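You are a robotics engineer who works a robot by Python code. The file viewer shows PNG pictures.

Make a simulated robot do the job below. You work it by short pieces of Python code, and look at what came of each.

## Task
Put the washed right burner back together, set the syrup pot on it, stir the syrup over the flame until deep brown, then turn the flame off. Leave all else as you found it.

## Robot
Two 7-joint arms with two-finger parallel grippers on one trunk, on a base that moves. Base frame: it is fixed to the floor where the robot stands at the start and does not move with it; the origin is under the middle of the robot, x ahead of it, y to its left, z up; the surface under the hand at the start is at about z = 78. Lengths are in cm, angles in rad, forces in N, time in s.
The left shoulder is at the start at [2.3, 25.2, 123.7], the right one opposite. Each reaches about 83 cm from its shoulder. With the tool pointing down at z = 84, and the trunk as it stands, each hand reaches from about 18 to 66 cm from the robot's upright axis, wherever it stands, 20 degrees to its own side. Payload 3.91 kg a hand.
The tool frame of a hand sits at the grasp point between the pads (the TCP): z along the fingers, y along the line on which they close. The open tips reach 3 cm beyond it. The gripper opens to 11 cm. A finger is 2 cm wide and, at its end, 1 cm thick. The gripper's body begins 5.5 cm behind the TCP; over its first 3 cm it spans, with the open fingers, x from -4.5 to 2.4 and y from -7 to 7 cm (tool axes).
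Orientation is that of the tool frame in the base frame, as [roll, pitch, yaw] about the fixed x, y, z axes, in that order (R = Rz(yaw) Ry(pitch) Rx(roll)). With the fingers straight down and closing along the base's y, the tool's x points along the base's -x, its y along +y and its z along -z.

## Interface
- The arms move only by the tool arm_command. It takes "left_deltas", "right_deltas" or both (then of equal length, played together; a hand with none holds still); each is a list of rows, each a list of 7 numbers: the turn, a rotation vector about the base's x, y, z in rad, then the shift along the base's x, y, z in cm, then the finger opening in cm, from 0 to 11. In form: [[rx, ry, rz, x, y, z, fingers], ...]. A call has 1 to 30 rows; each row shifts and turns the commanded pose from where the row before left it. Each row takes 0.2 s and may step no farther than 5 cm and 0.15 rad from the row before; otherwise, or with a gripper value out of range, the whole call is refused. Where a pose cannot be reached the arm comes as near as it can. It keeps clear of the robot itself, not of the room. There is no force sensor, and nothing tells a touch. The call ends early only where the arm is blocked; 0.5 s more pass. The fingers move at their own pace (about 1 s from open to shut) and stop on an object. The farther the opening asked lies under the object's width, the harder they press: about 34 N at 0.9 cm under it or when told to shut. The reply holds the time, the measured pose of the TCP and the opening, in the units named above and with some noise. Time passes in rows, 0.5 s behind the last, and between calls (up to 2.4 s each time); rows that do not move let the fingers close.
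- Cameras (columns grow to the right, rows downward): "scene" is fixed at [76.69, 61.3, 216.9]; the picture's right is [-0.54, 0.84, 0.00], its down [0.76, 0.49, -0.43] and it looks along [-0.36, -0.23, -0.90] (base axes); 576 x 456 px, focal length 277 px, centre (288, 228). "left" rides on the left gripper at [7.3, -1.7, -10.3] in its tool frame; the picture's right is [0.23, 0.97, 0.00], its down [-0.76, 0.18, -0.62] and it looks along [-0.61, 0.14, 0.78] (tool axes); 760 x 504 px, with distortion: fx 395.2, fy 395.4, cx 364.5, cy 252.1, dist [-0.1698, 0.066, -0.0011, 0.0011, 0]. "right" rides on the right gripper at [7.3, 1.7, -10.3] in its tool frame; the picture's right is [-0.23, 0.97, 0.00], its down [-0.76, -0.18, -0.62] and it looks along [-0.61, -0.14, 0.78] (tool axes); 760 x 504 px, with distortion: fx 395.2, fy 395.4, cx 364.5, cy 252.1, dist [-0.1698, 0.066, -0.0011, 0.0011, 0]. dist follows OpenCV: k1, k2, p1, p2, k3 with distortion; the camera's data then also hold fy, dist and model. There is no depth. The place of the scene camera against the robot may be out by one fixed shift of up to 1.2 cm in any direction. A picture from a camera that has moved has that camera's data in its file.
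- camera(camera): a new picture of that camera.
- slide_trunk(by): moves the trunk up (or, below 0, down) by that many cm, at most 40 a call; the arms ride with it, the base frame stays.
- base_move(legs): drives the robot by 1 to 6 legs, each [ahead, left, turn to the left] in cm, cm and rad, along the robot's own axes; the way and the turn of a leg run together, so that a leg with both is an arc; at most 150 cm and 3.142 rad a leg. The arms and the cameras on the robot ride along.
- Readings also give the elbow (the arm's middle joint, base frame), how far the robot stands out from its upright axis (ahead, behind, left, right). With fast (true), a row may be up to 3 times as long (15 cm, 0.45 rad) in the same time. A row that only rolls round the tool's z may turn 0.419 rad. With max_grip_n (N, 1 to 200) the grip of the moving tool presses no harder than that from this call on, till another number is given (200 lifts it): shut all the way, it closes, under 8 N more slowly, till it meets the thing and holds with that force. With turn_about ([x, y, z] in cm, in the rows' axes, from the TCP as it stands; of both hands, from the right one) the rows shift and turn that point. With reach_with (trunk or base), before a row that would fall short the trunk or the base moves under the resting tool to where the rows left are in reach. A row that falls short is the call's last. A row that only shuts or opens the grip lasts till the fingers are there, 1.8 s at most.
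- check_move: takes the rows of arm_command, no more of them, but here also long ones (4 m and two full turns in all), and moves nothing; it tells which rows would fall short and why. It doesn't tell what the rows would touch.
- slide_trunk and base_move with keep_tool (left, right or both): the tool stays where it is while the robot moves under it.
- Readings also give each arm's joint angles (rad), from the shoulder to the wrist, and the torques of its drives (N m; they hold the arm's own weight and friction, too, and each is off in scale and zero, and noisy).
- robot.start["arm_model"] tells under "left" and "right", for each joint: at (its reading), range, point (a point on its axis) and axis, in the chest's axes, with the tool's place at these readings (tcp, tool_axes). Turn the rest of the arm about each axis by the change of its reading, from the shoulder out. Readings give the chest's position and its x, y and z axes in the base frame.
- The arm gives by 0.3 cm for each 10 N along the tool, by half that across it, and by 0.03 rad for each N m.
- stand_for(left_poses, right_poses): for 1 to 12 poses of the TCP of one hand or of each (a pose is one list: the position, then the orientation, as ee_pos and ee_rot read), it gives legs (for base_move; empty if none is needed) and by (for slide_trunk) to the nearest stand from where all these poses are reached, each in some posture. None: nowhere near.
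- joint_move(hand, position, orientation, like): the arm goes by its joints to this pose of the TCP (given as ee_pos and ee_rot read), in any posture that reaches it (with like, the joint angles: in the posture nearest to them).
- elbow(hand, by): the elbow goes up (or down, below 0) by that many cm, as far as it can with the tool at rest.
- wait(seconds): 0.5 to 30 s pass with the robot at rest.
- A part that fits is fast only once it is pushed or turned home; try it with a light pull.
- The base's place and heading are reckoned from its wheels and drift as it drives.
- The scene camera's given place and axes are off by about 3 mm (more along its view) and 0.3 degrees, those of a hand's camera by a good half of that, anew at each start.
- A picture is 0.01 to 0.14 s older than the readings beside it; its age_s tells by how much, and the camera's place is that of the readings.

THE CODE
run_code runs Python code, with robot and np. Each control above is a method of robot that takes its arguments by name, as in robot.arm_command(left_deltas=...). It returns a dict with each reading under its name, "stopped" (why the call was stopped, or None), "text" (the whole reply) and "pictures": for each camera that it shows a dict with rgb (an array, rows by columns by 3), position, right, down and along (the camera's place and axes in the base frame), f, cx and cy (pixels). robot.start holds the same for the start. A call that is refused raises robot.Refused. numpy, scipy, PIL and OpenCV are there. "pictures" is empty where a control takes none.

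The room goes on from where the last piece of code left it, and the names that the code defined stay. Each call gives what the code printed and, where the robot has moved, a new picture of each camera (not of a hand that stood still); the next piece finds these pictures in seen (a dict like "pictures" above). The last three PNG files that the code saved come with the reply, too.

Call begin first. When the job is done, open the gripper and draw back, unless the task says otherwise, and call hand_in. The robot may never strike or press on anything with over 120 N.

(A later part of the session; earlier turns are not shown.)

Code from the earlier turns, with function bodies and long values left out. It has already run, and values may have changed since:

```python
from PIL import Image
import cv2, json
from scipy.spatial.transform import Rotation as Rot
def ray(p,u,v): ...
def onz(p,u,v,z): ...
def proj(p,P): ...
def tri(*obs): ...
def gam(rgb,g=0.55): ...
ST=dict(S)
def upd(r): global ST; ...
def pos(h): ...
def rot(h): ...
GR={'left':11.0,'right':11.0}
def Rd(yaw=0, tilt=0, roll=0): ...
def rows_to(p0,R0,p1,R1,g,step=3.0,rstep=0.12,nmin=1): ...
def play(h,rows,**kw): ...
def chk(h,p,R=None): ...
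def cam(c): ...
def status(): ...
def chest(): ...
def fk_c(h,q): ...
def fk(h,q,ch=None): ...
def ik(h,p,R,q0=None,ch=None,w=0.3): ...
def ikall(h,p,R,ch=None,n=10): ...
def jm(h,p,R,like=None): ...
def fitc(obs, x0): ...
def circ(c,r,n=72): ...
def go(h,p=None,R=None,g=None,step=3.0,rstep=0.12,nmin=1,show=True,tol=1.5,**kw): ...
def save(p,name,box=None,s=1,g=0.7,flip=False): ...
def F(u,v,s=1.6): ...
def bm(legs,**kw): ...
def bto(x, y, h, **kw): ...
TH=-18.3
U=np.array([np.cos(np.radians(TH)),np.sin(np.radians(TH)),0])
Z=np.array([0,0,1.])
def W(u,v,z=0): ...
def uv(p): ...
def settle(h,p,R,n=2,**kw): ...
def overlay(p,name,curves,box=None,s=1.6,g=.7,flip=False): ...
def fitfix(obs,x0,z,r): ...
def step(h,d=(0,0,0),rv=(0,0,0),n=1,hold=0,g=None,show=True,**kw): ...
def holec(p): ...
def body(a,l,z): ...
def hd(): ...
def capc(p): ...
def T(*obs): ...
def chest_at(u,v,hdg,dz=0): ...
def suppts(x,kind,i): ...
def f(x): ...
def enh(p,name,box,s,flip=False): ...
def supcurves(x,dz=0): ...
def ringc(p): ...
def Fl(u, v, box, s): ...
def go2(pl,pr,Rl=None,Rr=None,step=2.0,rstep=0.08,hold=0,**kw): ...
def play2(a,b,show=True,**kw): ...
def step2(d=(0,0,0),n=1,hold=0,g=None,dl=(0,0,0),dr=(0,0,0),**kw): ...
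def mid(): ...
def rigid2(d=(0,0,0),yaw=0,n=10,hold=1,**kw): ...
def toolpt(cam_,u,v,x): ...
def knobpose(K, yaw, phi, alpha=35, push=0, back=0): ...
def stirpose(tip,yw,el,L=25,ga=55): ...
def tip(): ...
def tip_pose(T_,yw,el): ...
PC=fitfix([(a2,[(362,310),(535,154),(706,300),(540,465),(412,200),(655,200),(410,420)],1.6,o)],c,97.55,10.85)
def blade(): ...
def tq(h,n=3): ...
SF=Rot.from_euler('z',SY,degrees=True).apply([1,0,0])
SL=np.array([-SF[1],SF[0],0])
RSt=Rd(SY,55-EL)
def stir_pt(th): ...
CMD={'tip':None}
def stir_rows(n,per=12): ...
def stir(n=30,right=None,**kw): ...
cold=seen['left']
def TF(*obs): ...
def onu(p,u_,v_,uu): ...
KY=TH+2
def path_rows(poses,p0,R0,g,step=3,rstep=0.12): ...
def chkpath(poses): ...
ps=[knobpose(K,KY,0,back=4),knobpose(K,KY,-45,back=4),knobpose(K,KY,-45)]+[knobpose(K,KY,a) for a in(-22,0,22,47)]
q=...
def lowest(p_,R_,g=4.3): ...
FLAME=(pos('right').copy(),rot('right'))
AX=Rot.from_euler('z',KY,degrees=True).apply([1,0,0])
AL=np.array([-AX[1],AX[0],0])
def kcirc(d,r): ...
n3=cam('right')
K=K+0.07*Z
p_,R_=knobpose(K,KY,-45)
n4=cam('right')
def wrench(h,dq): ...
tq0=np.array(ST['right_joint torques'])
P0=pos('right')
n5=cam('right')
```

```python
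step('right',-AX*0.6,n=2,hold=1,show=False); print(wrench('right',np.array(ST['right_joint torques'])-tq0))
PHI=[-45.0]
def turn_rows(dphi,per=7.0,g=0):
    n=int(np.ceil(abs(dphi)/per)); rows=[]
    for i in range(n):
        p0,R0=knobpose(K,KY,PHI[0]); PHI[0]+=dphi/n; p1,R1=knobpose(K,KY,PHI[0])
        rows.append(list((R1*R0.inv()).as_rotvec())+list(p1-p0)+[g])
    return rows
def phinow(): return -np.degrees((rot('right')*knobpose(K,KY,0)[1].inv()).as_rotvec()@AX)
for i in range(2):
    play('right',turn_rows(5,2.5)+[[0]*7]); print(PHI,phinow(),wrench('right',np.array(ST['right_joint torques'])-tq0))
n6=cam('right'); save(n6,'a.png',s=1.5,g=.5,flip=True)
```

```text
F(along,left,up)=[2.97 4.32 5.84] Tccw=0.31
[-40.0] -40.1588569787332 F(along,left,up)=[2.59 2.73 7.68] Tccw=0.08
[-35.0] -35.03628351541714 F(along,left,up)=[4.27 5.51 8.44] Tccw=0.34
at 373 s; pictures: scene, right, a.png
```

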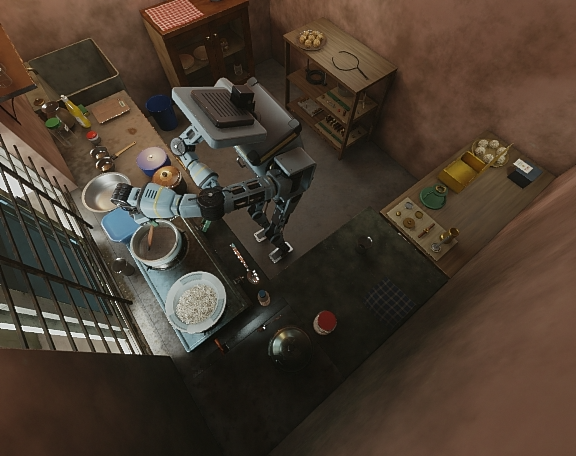

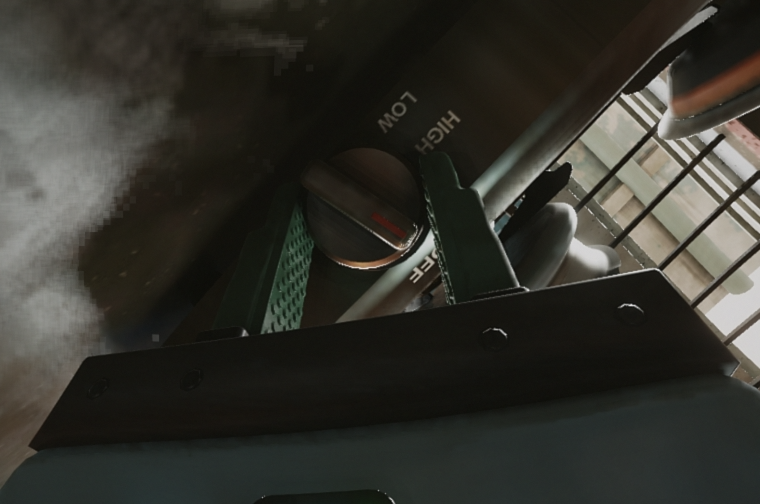

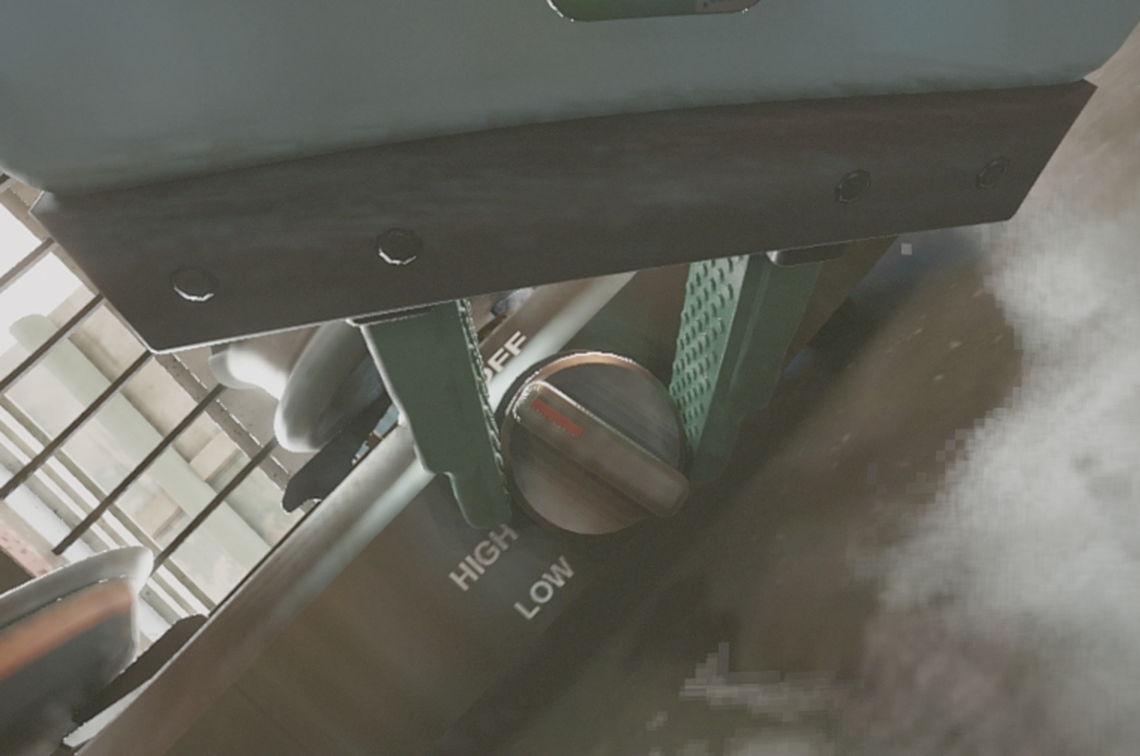

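```python
LOG=[]
def syr(p):
    # median colour of the syrup and of the rim in a left-hand picture
    pts=np.array([PC+r*(np.cos(a)*SF+np.sin(a)*SL)+Z*91.8 for r in(1,2,3,4,5,6) for a in np.linspace(0,2*np.pi,36)])
    q=proj(p,pts); m=(q[:,1]<150)|((q[:,0]<275)&(q[:,1]<240))|((q[:,0]>338)&(q[:,0]<383)&(q[:,1]<195))|((q[:,0]>440)&(q[:,1]<240))
    o_=np.array(p['position']); t_=(97.55-o_[2])/(pts[:,2]-o_[2]); at=o_+(pts-o_)*t_[:,None]; m&=np.linalg.norm((at-PC)[:,:2],axis=1)<8.8
    q=q[m].round().astype(int); c=np.median(p['rgb'][q[:,1],q[:,0]],0) if len(q) else np.zeros(3)
    r=proj(p,[PC+10.4*(np.cos(a)*SF+np.sin(a)*SL)+Z*97.5 for a in np.linspace(2.0,4.3,30)]).round().astype(int)
    return c,np.median(p['rgb'][r[:,1].clip(0,503),r[:,0].clip(0,759)],0),len(q)
def note(r):
    p=r['pictures'].get('left') or cam('left'); c,rm,n=syr(p); LOG.append((ST['t'],c,p))
    print('t %.1f'%ST['t'],'syrup',c,'rim',rm,n,'tip',tip()-PC)
print(syr(cold))
r=stir(0,turn_rows(81,7)+[[0]*7]*3); T_ON=ST['t']; print(PHI,phinow()); note(r)
nH=r['pictures']['right']
GR['right']=5.7
rows=[[0]*6+[5.7]]*3+path_rows([knobpose(K,KY,PHI[0],back=4),knobpose(K,KY,15,back=6),FLAME],*knobpose(K,KY,PHI[0]),5.7,2.5,0.13)
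r=stir(0,rows); note(r)
f1=r['pictures']['right']; save(f1,'a.png',(300,170,560,330),4.5,.8,True); save(nH,'b.png',s=1.2,g=.5,flip=True)
print(uv(pos('right')))
```

```text
(array([83., 59., 39.]), array([188.5, 188. , 183. ]), 127)
[46.0] 45.99847190537088
t 376.8 syrup [113.  82.  54.] rim [196.5 194.  188.5] 59 tip [ 2.65  2.09 91.78]
Traceback (most recent call last):
  File "code87", line 16, in <module>
    nH=r['pictures']['right']
       ~~~~~~~~~~~~~^^^^^^^^^
KeyError: 'right'
at 377 s; pictures: scene, right, left
```

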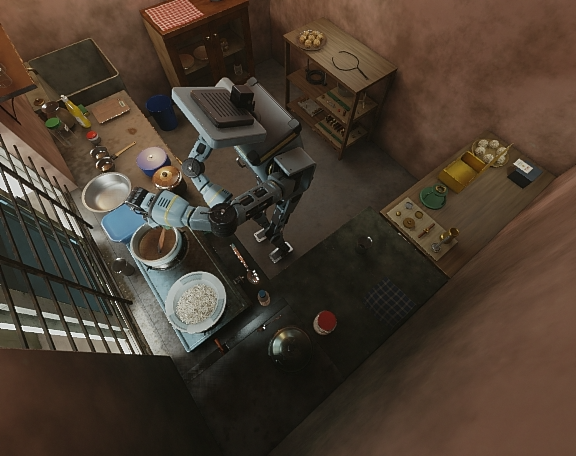

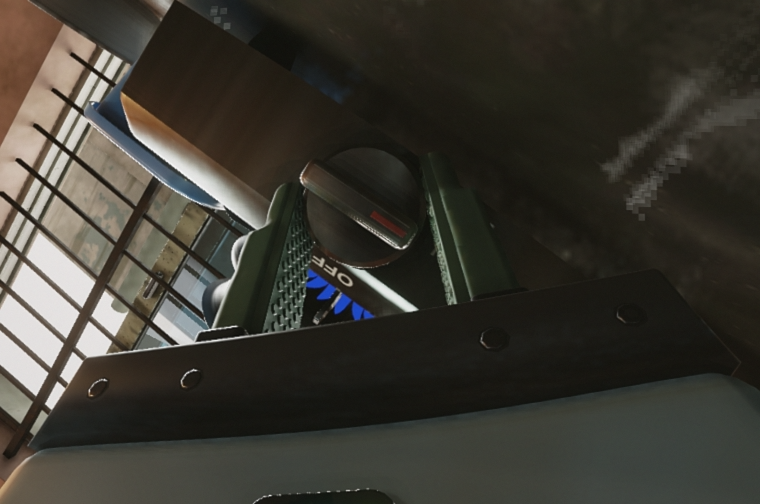

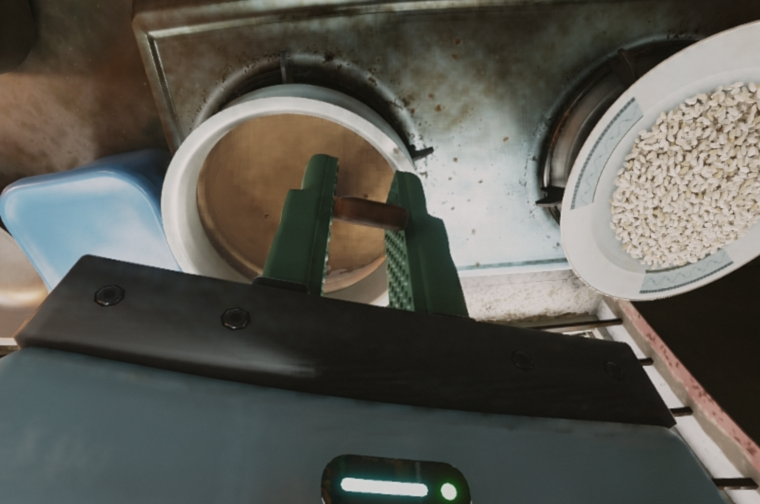

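```python
def sheet(name,idx):
    ims=[]
    for i in idx:
        t,c,p=LOG[i]; q=proj(p,PC+Z*95)[0].round().astype(int)
        im=Image.fromarray(p['rgb']).crop((q[0]-150,q[1]-150,q[0]+150,q[1]+150)); a=np.array(im)
        cv2.putText(a,'%.0f'%(t-T_ON),(5,20),0,0.7,(0,255,0),2); ims.append(a)
    while len(ims)%4: ims.append(np.zeros_like(ims[0]))
    Image.fromarray(np.vstack([np.hstack(ims[i:i+4]) for i in range(0,len(ims),4)])).save(name)
note(stir(21))
note(stir(24))
note(stir(24))
sheet('a.png',range(len(LOG)))
```

```text
t 382.1 syrup [96. 70. 47.] rim [196.5 195.  190. ] 134 tip [ 5.23 -3.44 91.54]
t 388.3 syrup [88. 65. 44.] rim [183.5 182.5 177.5] 83 tip [ 3.37 -2.2  91.61]
t 393.7 syrup [83.  60.5 41. ] rim [172.  171.  166.5] 128 tip [ 5.   -3.42 91.51]
at 394 s; pictures: scene, left, a.png
```

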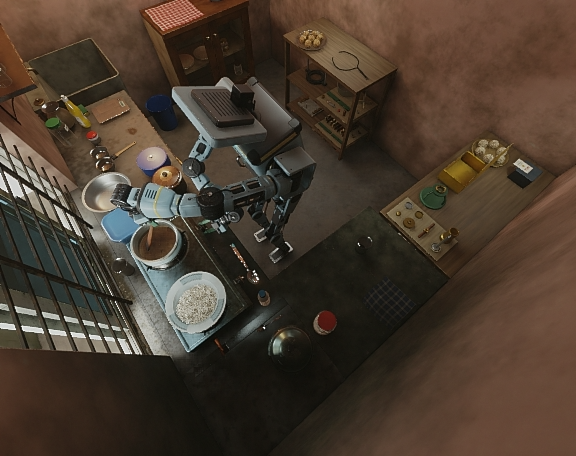

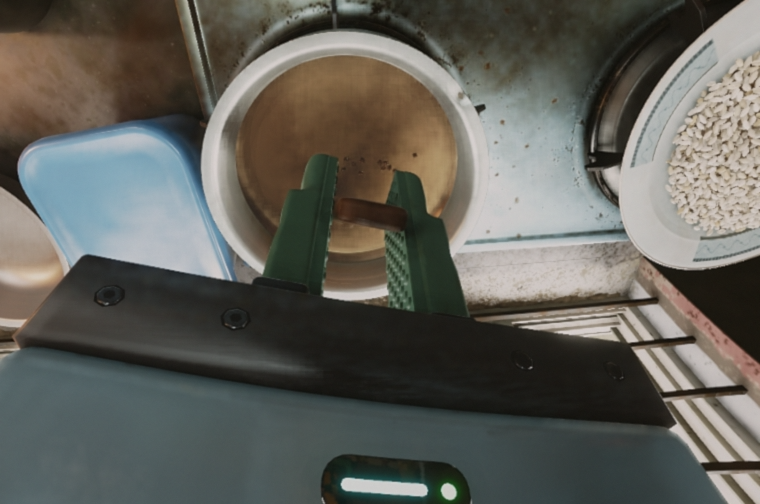

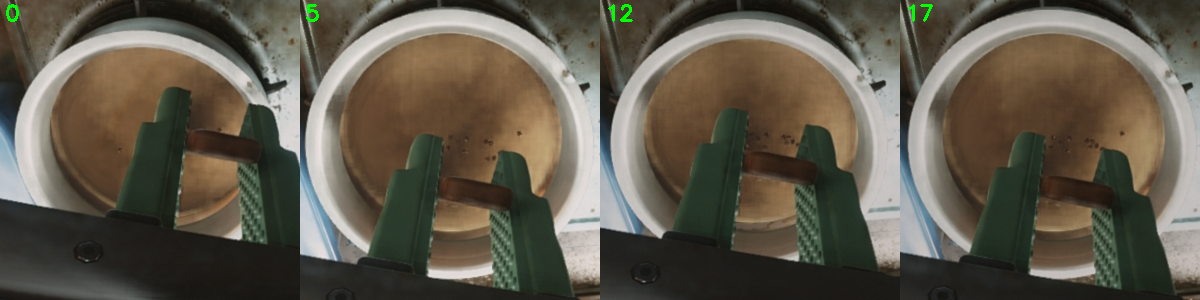

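```python
RAT=[]
def note(r):
    p=cam('left'); c,rm,n=syr(p); LOG.append((ST['t'],c,p)); k=c/rm; RAT.append(k)
    print('t %.1f'%(ST['t']-T_ON),'syrup',c,'ratio',k.round(3).tolist(),n,'tip',tip()-PC); return k
def cook(N,drop=0.1,ref=None):
    for i in range(N):
        k=note(stir(24))
        if ref is None: ref=k
        if k[1]<ref[1]*(1-drop) or k[1]>ref[1]*1.3: break
    sheet('a.png',range(max(0,len(LOG)-8),len(LOG)))
cook(5,0.1,np.array([0.48,0.355,0.246]))
```

```text
t 22.5 syrup [81.5 60.  41. ] ratio [0.445, 0.331, 0.231] 84 tip [ 3.26 -2.12 91.68]
t 28.1 syrup [88. 64. 43.] ratio [0.49, 0.359, 0.249] 136 tip [ 5.1  -3.19 91.77]
t 33.5 syrup [89.5 64.5 44. ] ratio [0.471, 0.344, 0.24] 80 tip [ 3.16 -2.14 91.72]
t 39.1 syrup [91. 66. 44.] ratio [0.501, 0.368, 0.251] 133 tip [ 5.31 -3.24 91.7 ]
t 44.6 syrup [89. 64. 44.] ratio [0.468, 0.341, 0.24] 81 tip [ 3.42 -2.18 91.58]
at 422 s; pictures: scene, left, a.png
```

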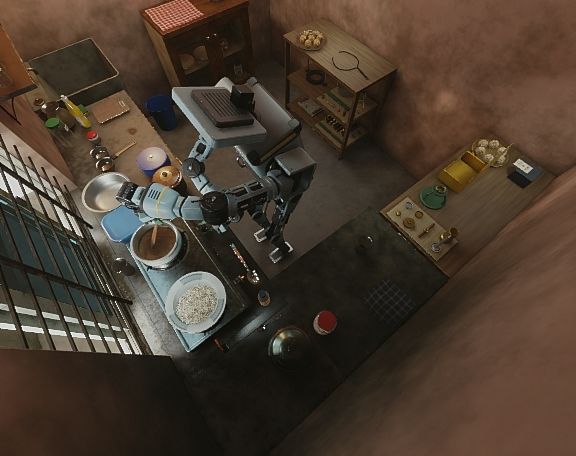

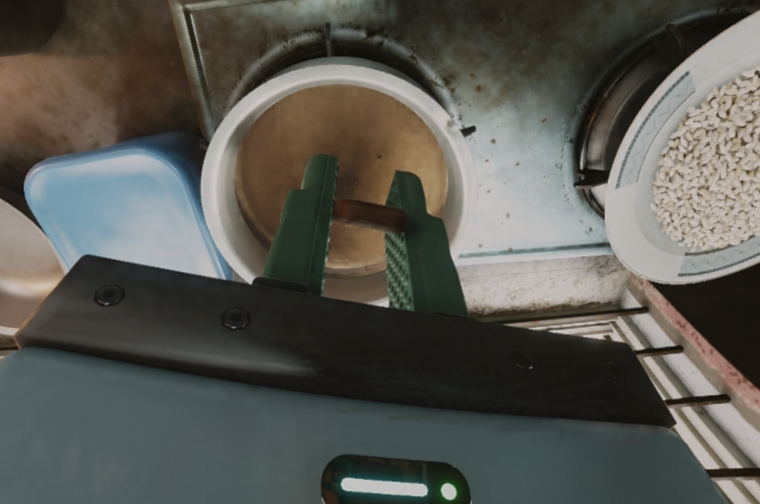

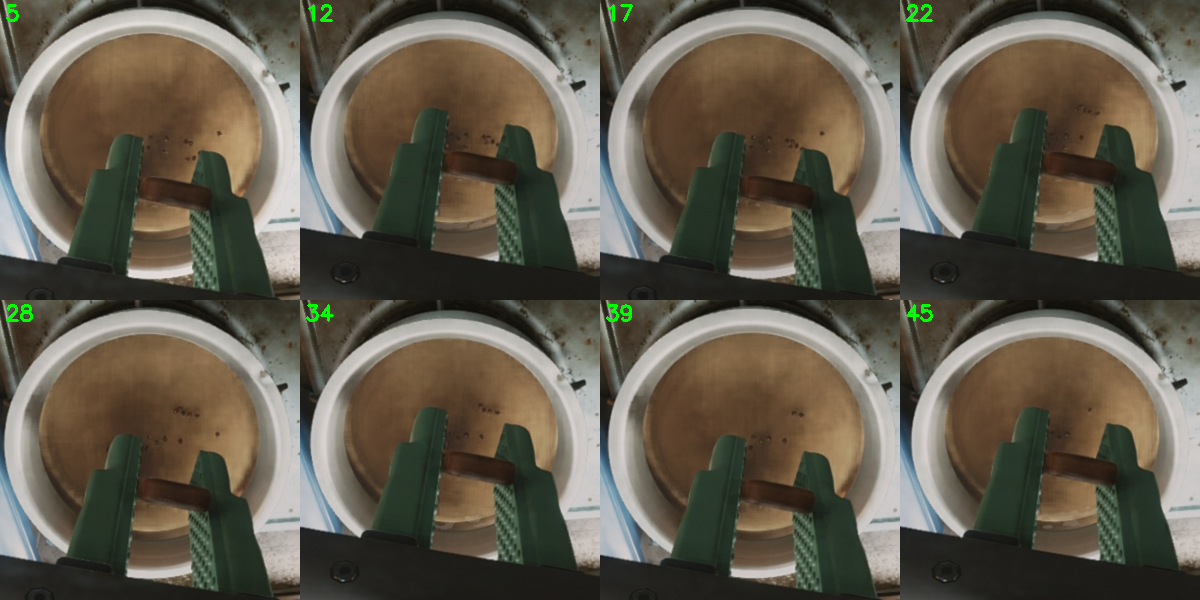

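```python
cook(8,0.1,np.array([0.48,0.35,0.246]))
save(cam('right'),'b.png',(250,120,500,330),3,.8,True)
```

```text
t 50.6 syrup [88. 64. 43.] ratio [0.507, 0.37, 0.257] 131 tip [ 5.21 -3.2  91.65]
t 56.1 syrup [106.  77.  53.] ratio [0.498, 0.365, 0.258] 91 tip [ 3.51 -2.21 91.72]
t 61.6 syrup [98. 73. 49.] ratio [0.541, 0.407, 0.282] 139 tip [ 5.2  -3.6  91.81]
t 67.0 syrup [101.  74.  52.] ratio [0.504, 0.374, 0.269] 89 tip [ 3.56 -2.08 91.66]
t 72.6 syrup [81.  58.5 39. ] ratio [0.486, 0.352, 0.242] 134 tip [ 5.19 -3.43 91.67]
t 78.0 syrup [89.  64.  43.5] ratio [0.485, 0.351, 0.245] 88 tip [ 3.43 -2.1  91.58]
t 83.5 syrup [89. 65. 44.] ratio [0.489, 0.36, 0.251] 139 tip [ 5.37 -3.5  91.75]
t 89.0 syrup [96.  71.  49.5] ratio [0.501, 0.377, 0.269] 88 tip [ 3.59 -2.2  91.58]
at 466 s; pictures: scene, a.png, b.png
```

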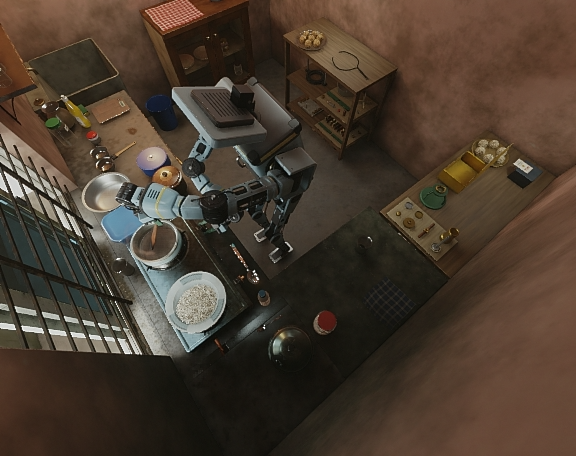

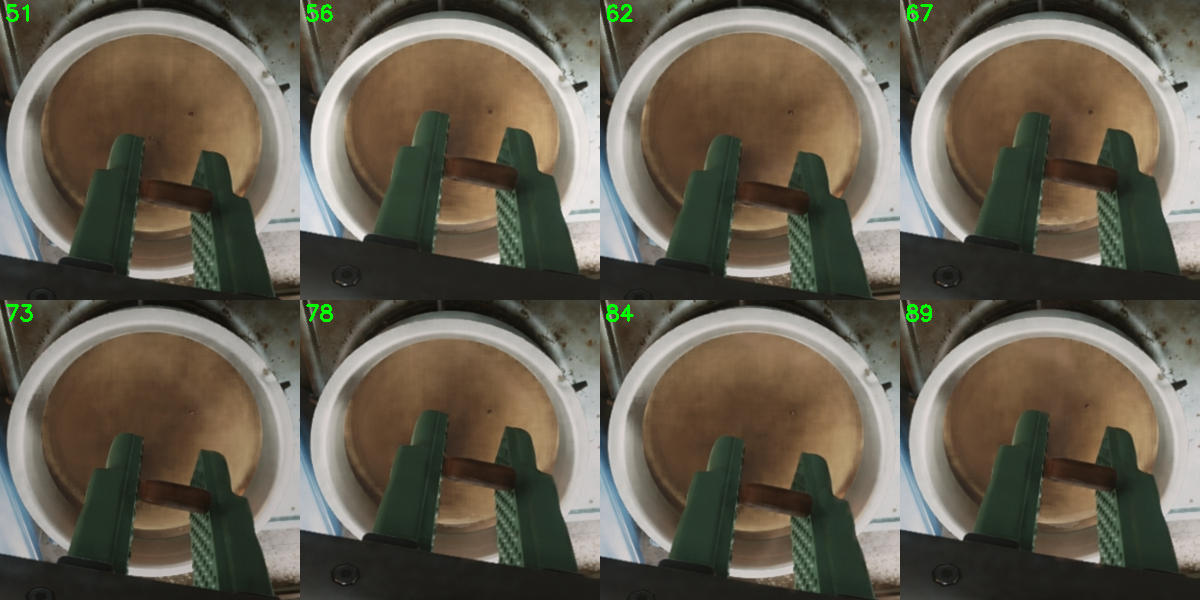

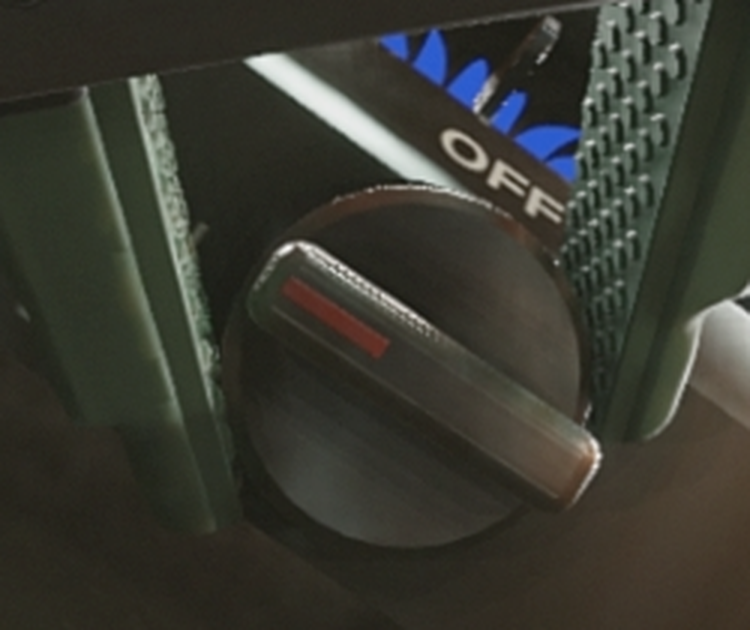

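```python
cook(8,0.1,np.array([0.49,0.36,0.25]))
```

```text
t 94.6 syrup [111.  88.  65.] ratio [0.571, 0.456, 0.348] 136 tip [ 5.06 -3.49 91.49]
t 100.2 syrup [112.  94.  78.] ratio [0.597, 0.507, 0.43] 90 tip [ 3.81 -2.28 91.63]
at 477 s; pictures: scene, a.png
```

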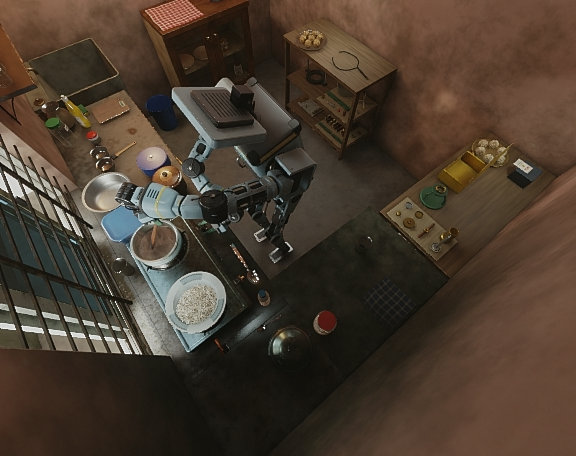

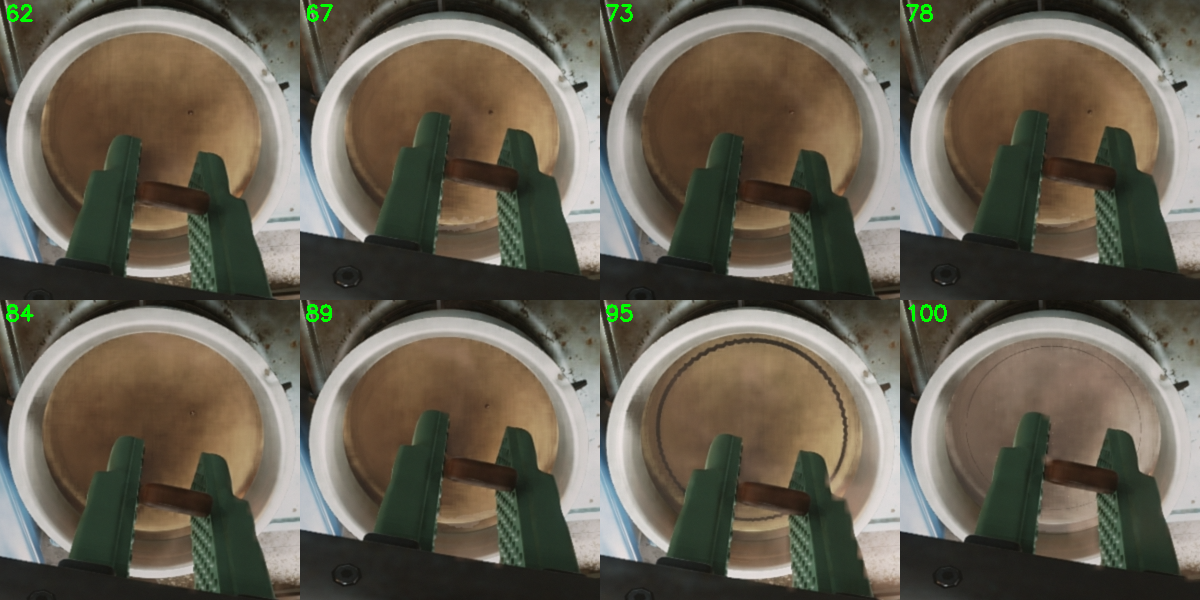

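```python
note(stir(24))
def big(i,name,s=3.6):
    t,c,p=LOG[i]; q=proj(p,PC+Z*95)[0].round().astype(int)
    Image.fromarray(p['rgb']).crop((q[0]-160,q[1]-150,q[0]+160,q[1]+130)).resize((int(320*s),int(280*s)),Image.BICUBIC).save(name)
big(-3,'a.png',3); big(-2,'b.png',3); big(-1,'c.png',3)
```

```text
t 105.5 syrup [104.  87.  72.] ratio [0.612, 0.515, 0.439] 139 tip [ 5.47 -3.3  91.66]
at 482 s; pictures: scene, left, a.png, b.png, c.png
```

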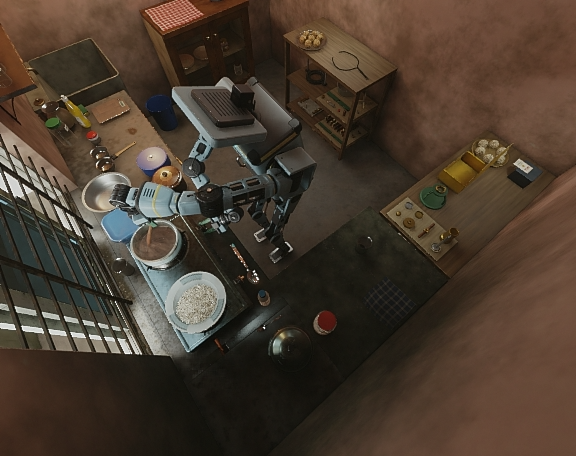

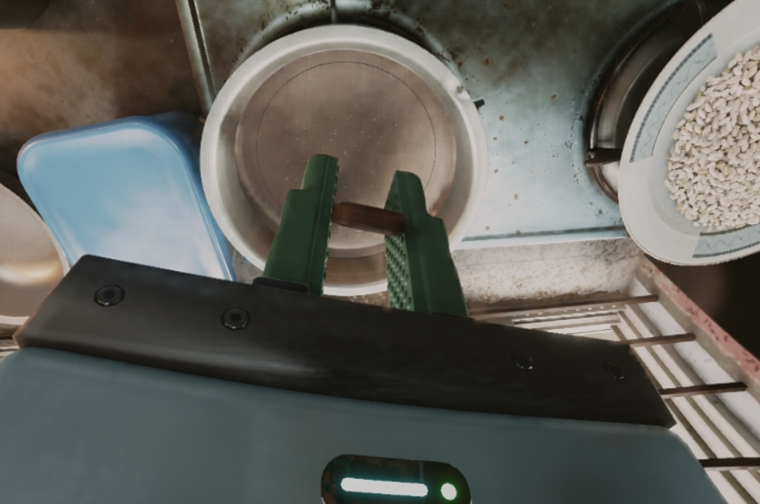

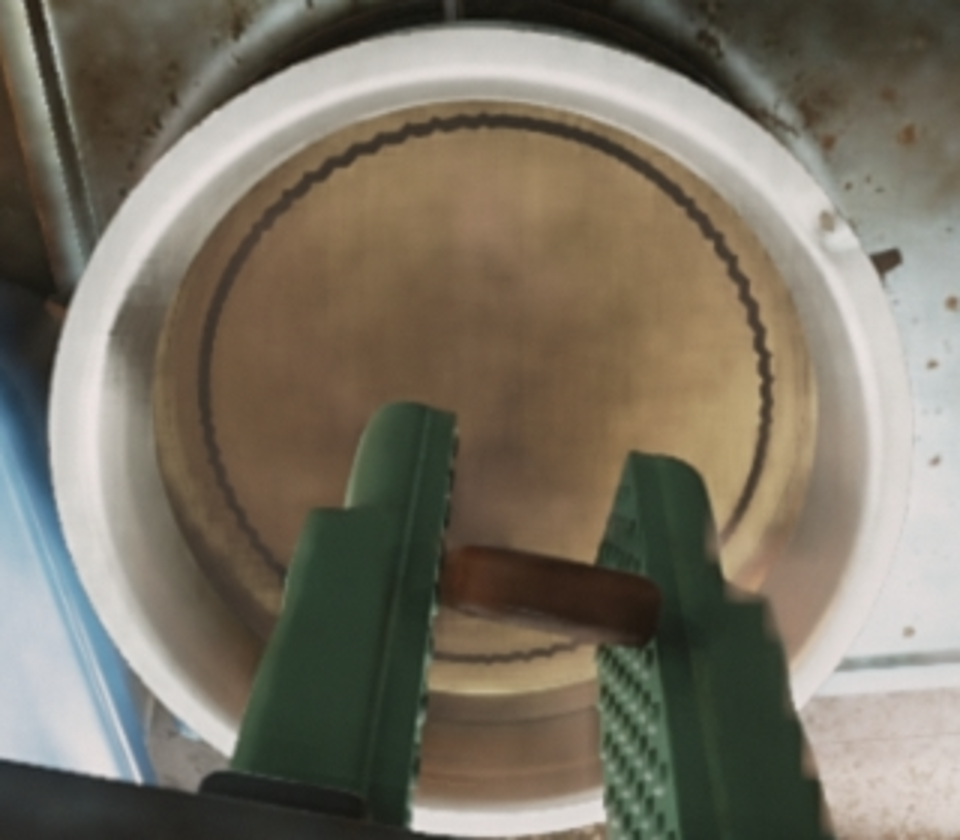

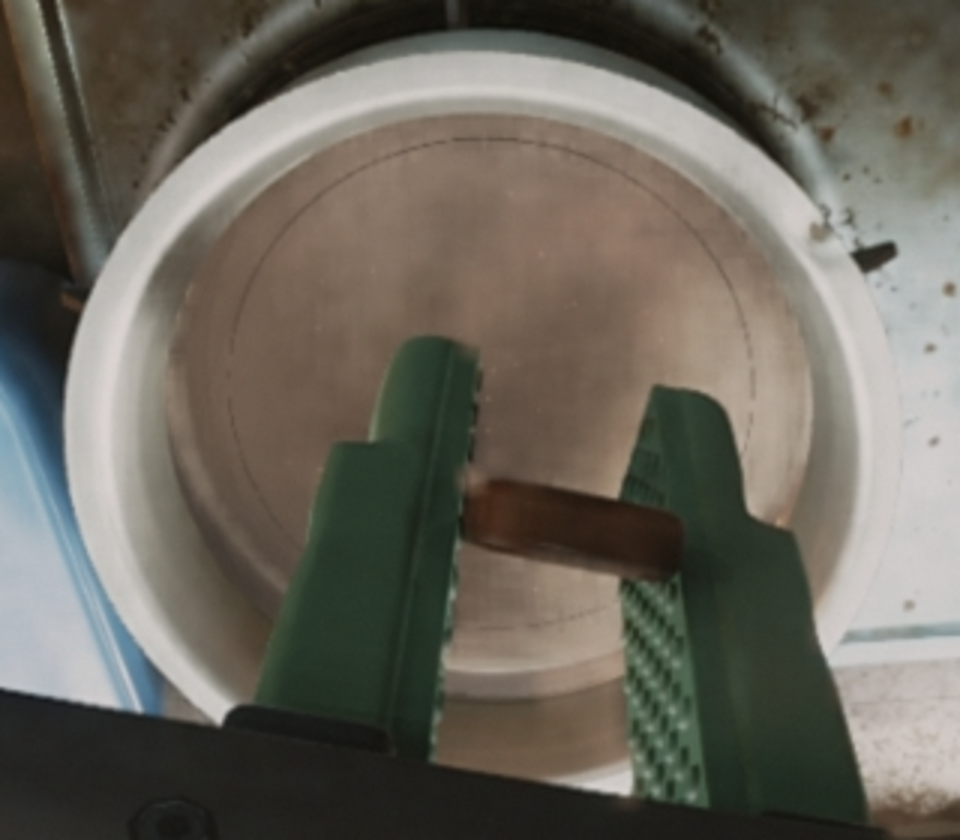

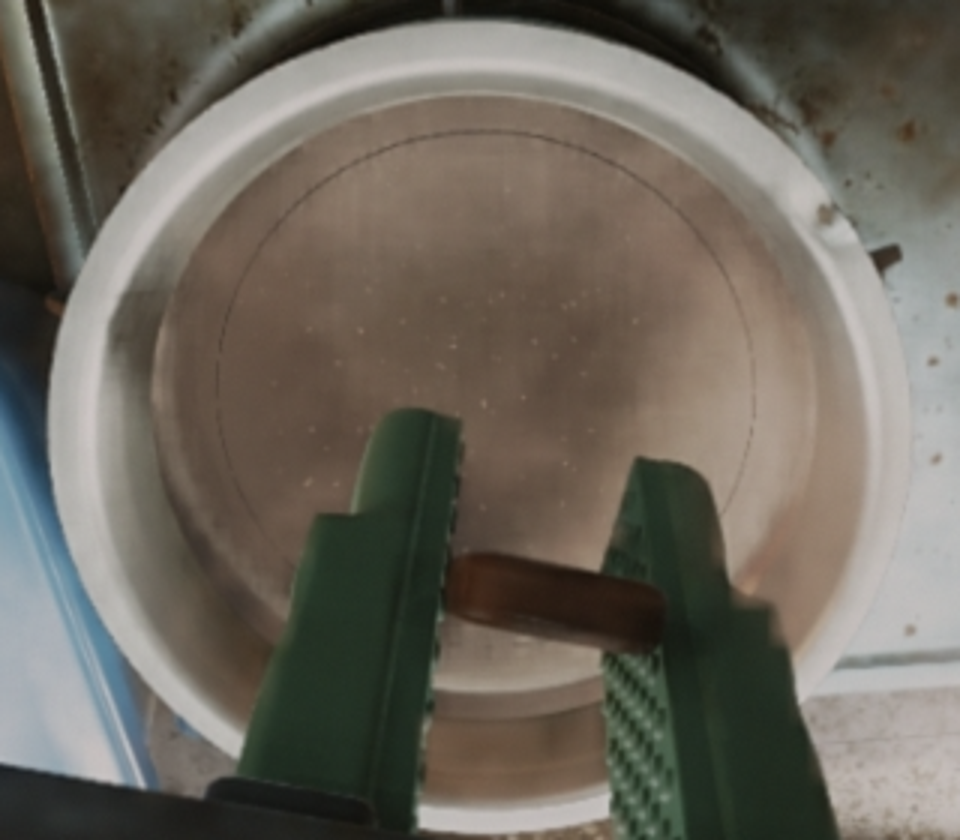

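```python
cook(4,0.12,np.array([0.6,0.51,0.43])); big(-1,'b.png',3)
```

```text
t 110.8 syrup [101.  85.  71.] ratio [0.592, 0.506, 0.433] 95 tip [ 3.6  -2.2  91.87]
t 116.1 syrup [100.  83.  69.] ratio [0.575, 0.483, 0.413] 140 tip [ 5.39 -3.47 91.8 ]
t 121.3 syrup [117.  97.  83.] ratio [0.669, 0.561, 0.493] 95 tip [ 3.7  -2.3  91.75]
t 126.9 syrup [110.  91.  77.] ratio [0.661, 0.553, 0.483] 137 tip [ 5.35 -3.53 91.63]
at 504 s; pictures: scene, a.png, b.png
```

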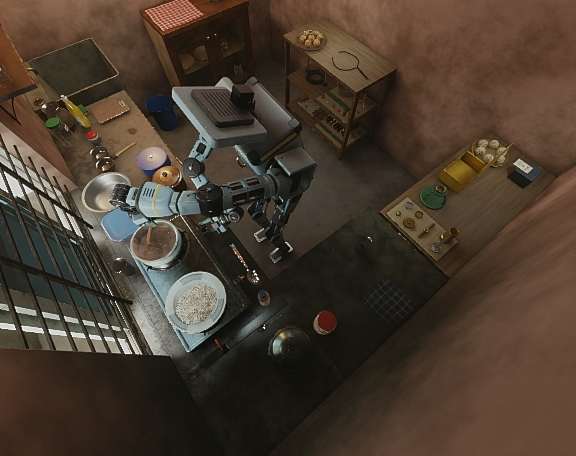

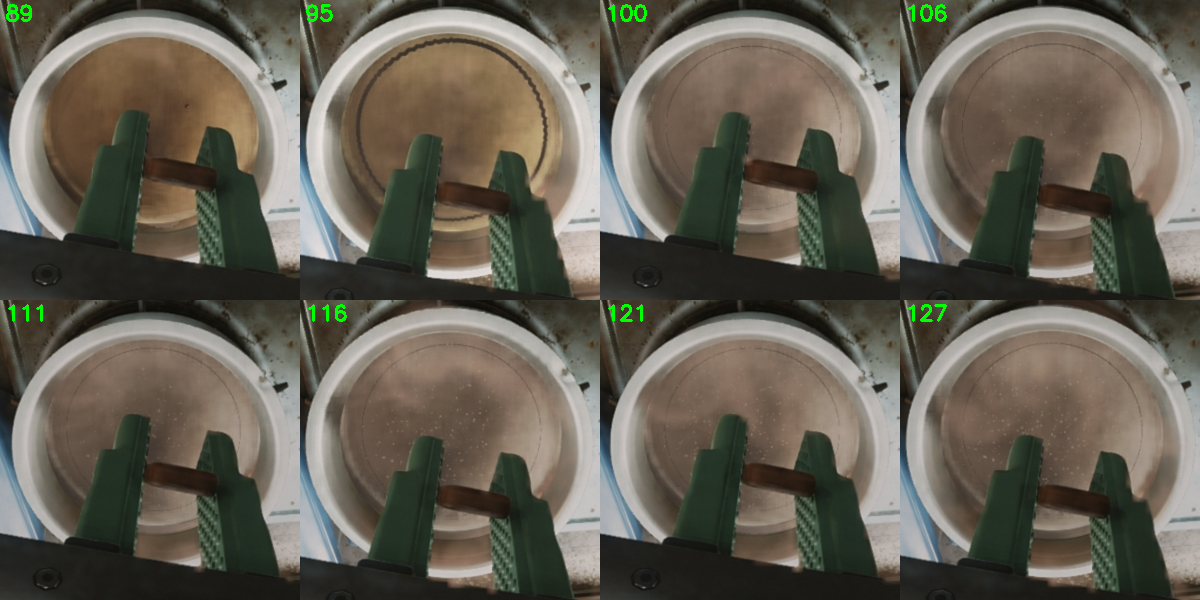

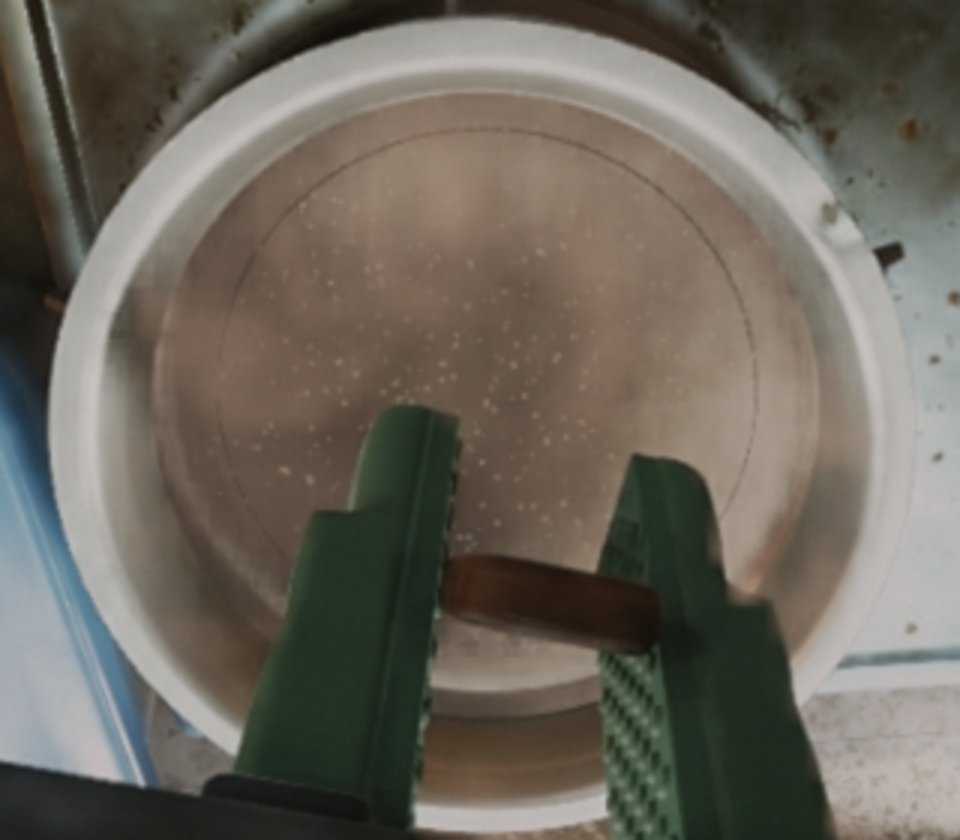

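```python
def cook(N,ref,drop=0.15):
    for i in range(N):
        k=note(stir(24))
        if k[1]<ref[1]*(1-drop) or k[1]>ref[1]*1.3 or k[2]/k[0]<ref[2]/ref[0]*(1-drop): break
    sheet('a.png',range(max(0,len(LOG)-8),len(LOG)))
cook(6,np.array([0.62,0.52,0.45])); big(-1,'b.png',3)
```

```text
t 132.2 syrup [123. 101.  86.] ratio [0.691, 0.575, 0.504] 89 tip [ 3.72 -2.19 91.57]
t 137.5 syrup [127. 104.  88.] ratio [0.722, 0.598, 0.524] 145 tip [ 5.6  -3.54 91.53]
t 142.7 syrup [124.5 104.   89. ] ratio [0.654, 0.553, 0.486] 92 tip [ 3.71 -2.25 91.6 ]
t 148.1 syrup [119.  97.  80.] ratio [0.702, 0.576, 0.492] 146 tip [ 5.6  -3.53 91.71]
t 153.5 syrup [115.  92.  76.] ratio [0.65, 0.523, 0.444] 95 tip [ 3.78 -2.19 91.6 ]
t 158.8 syrup [99.5 76.5 62. ] ratio [0.591, 0.458, 0.383] 144 tip [ 5.61 -3.35 91.64]
at 536 s; pictures: scene, a.png, b.png
```

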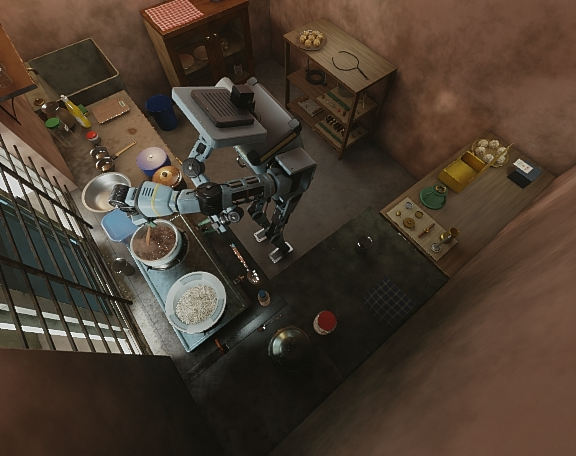

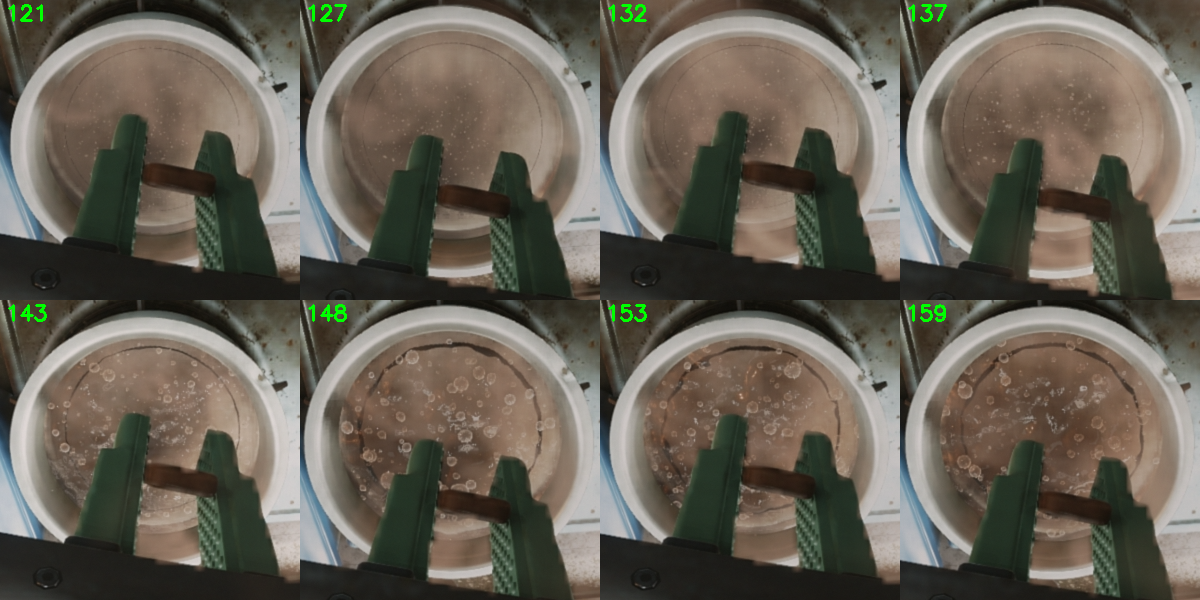

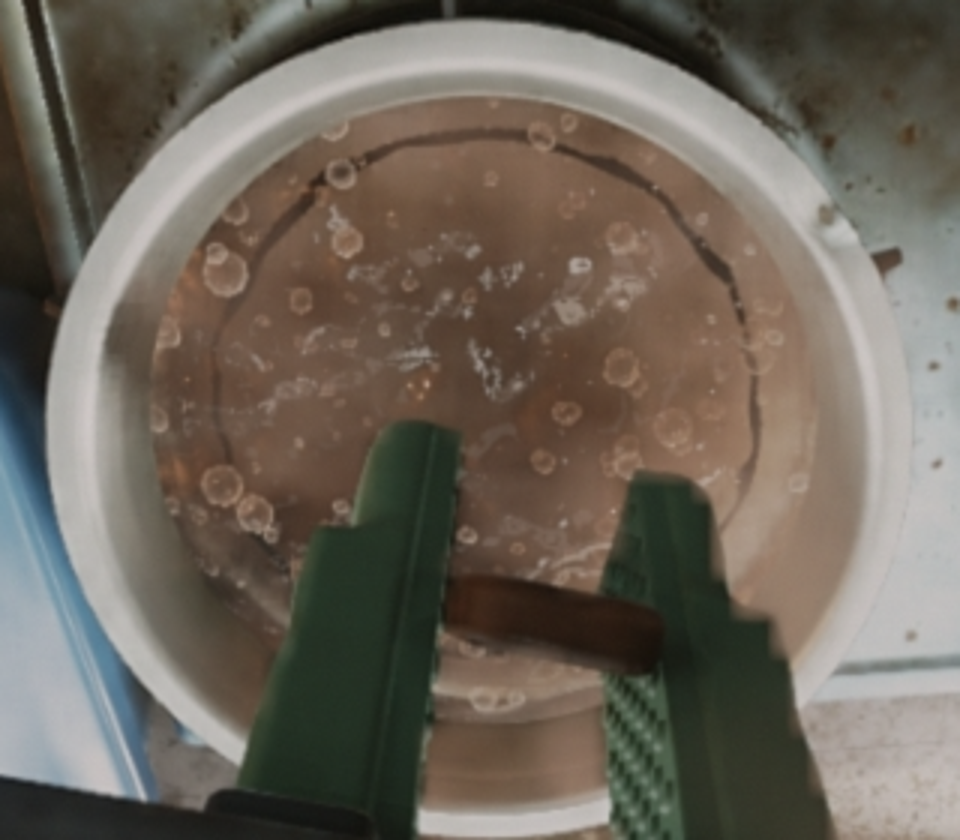

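```python
err=(tip()-CMD['tip']); print(err,(rot('left')*RSt.inv()).as_rotvec())
CMD['tip']=CMD['tip']+err*[0.8,0.8,0]
cook(2,np.array([0.59,0.46,0.38]),0.2); big(-1,'b.png',3)
```

```text
[ 0.6  -0.06  0.02] [0.01 0.   0.  ]
t 164.0 syrup [119.  93.  76.] ratio [0.65, 0.512, 0.428] 90 tip [ 3.42 -2.31 91.92]
t 169.4 syrup [135. 105.  87.] ratio [0.703, 0.551, 0.468] 135 tip [ 5.12 -3.29 91.67]
at 546 s; pictures: scene, left, a.png, b.png
```

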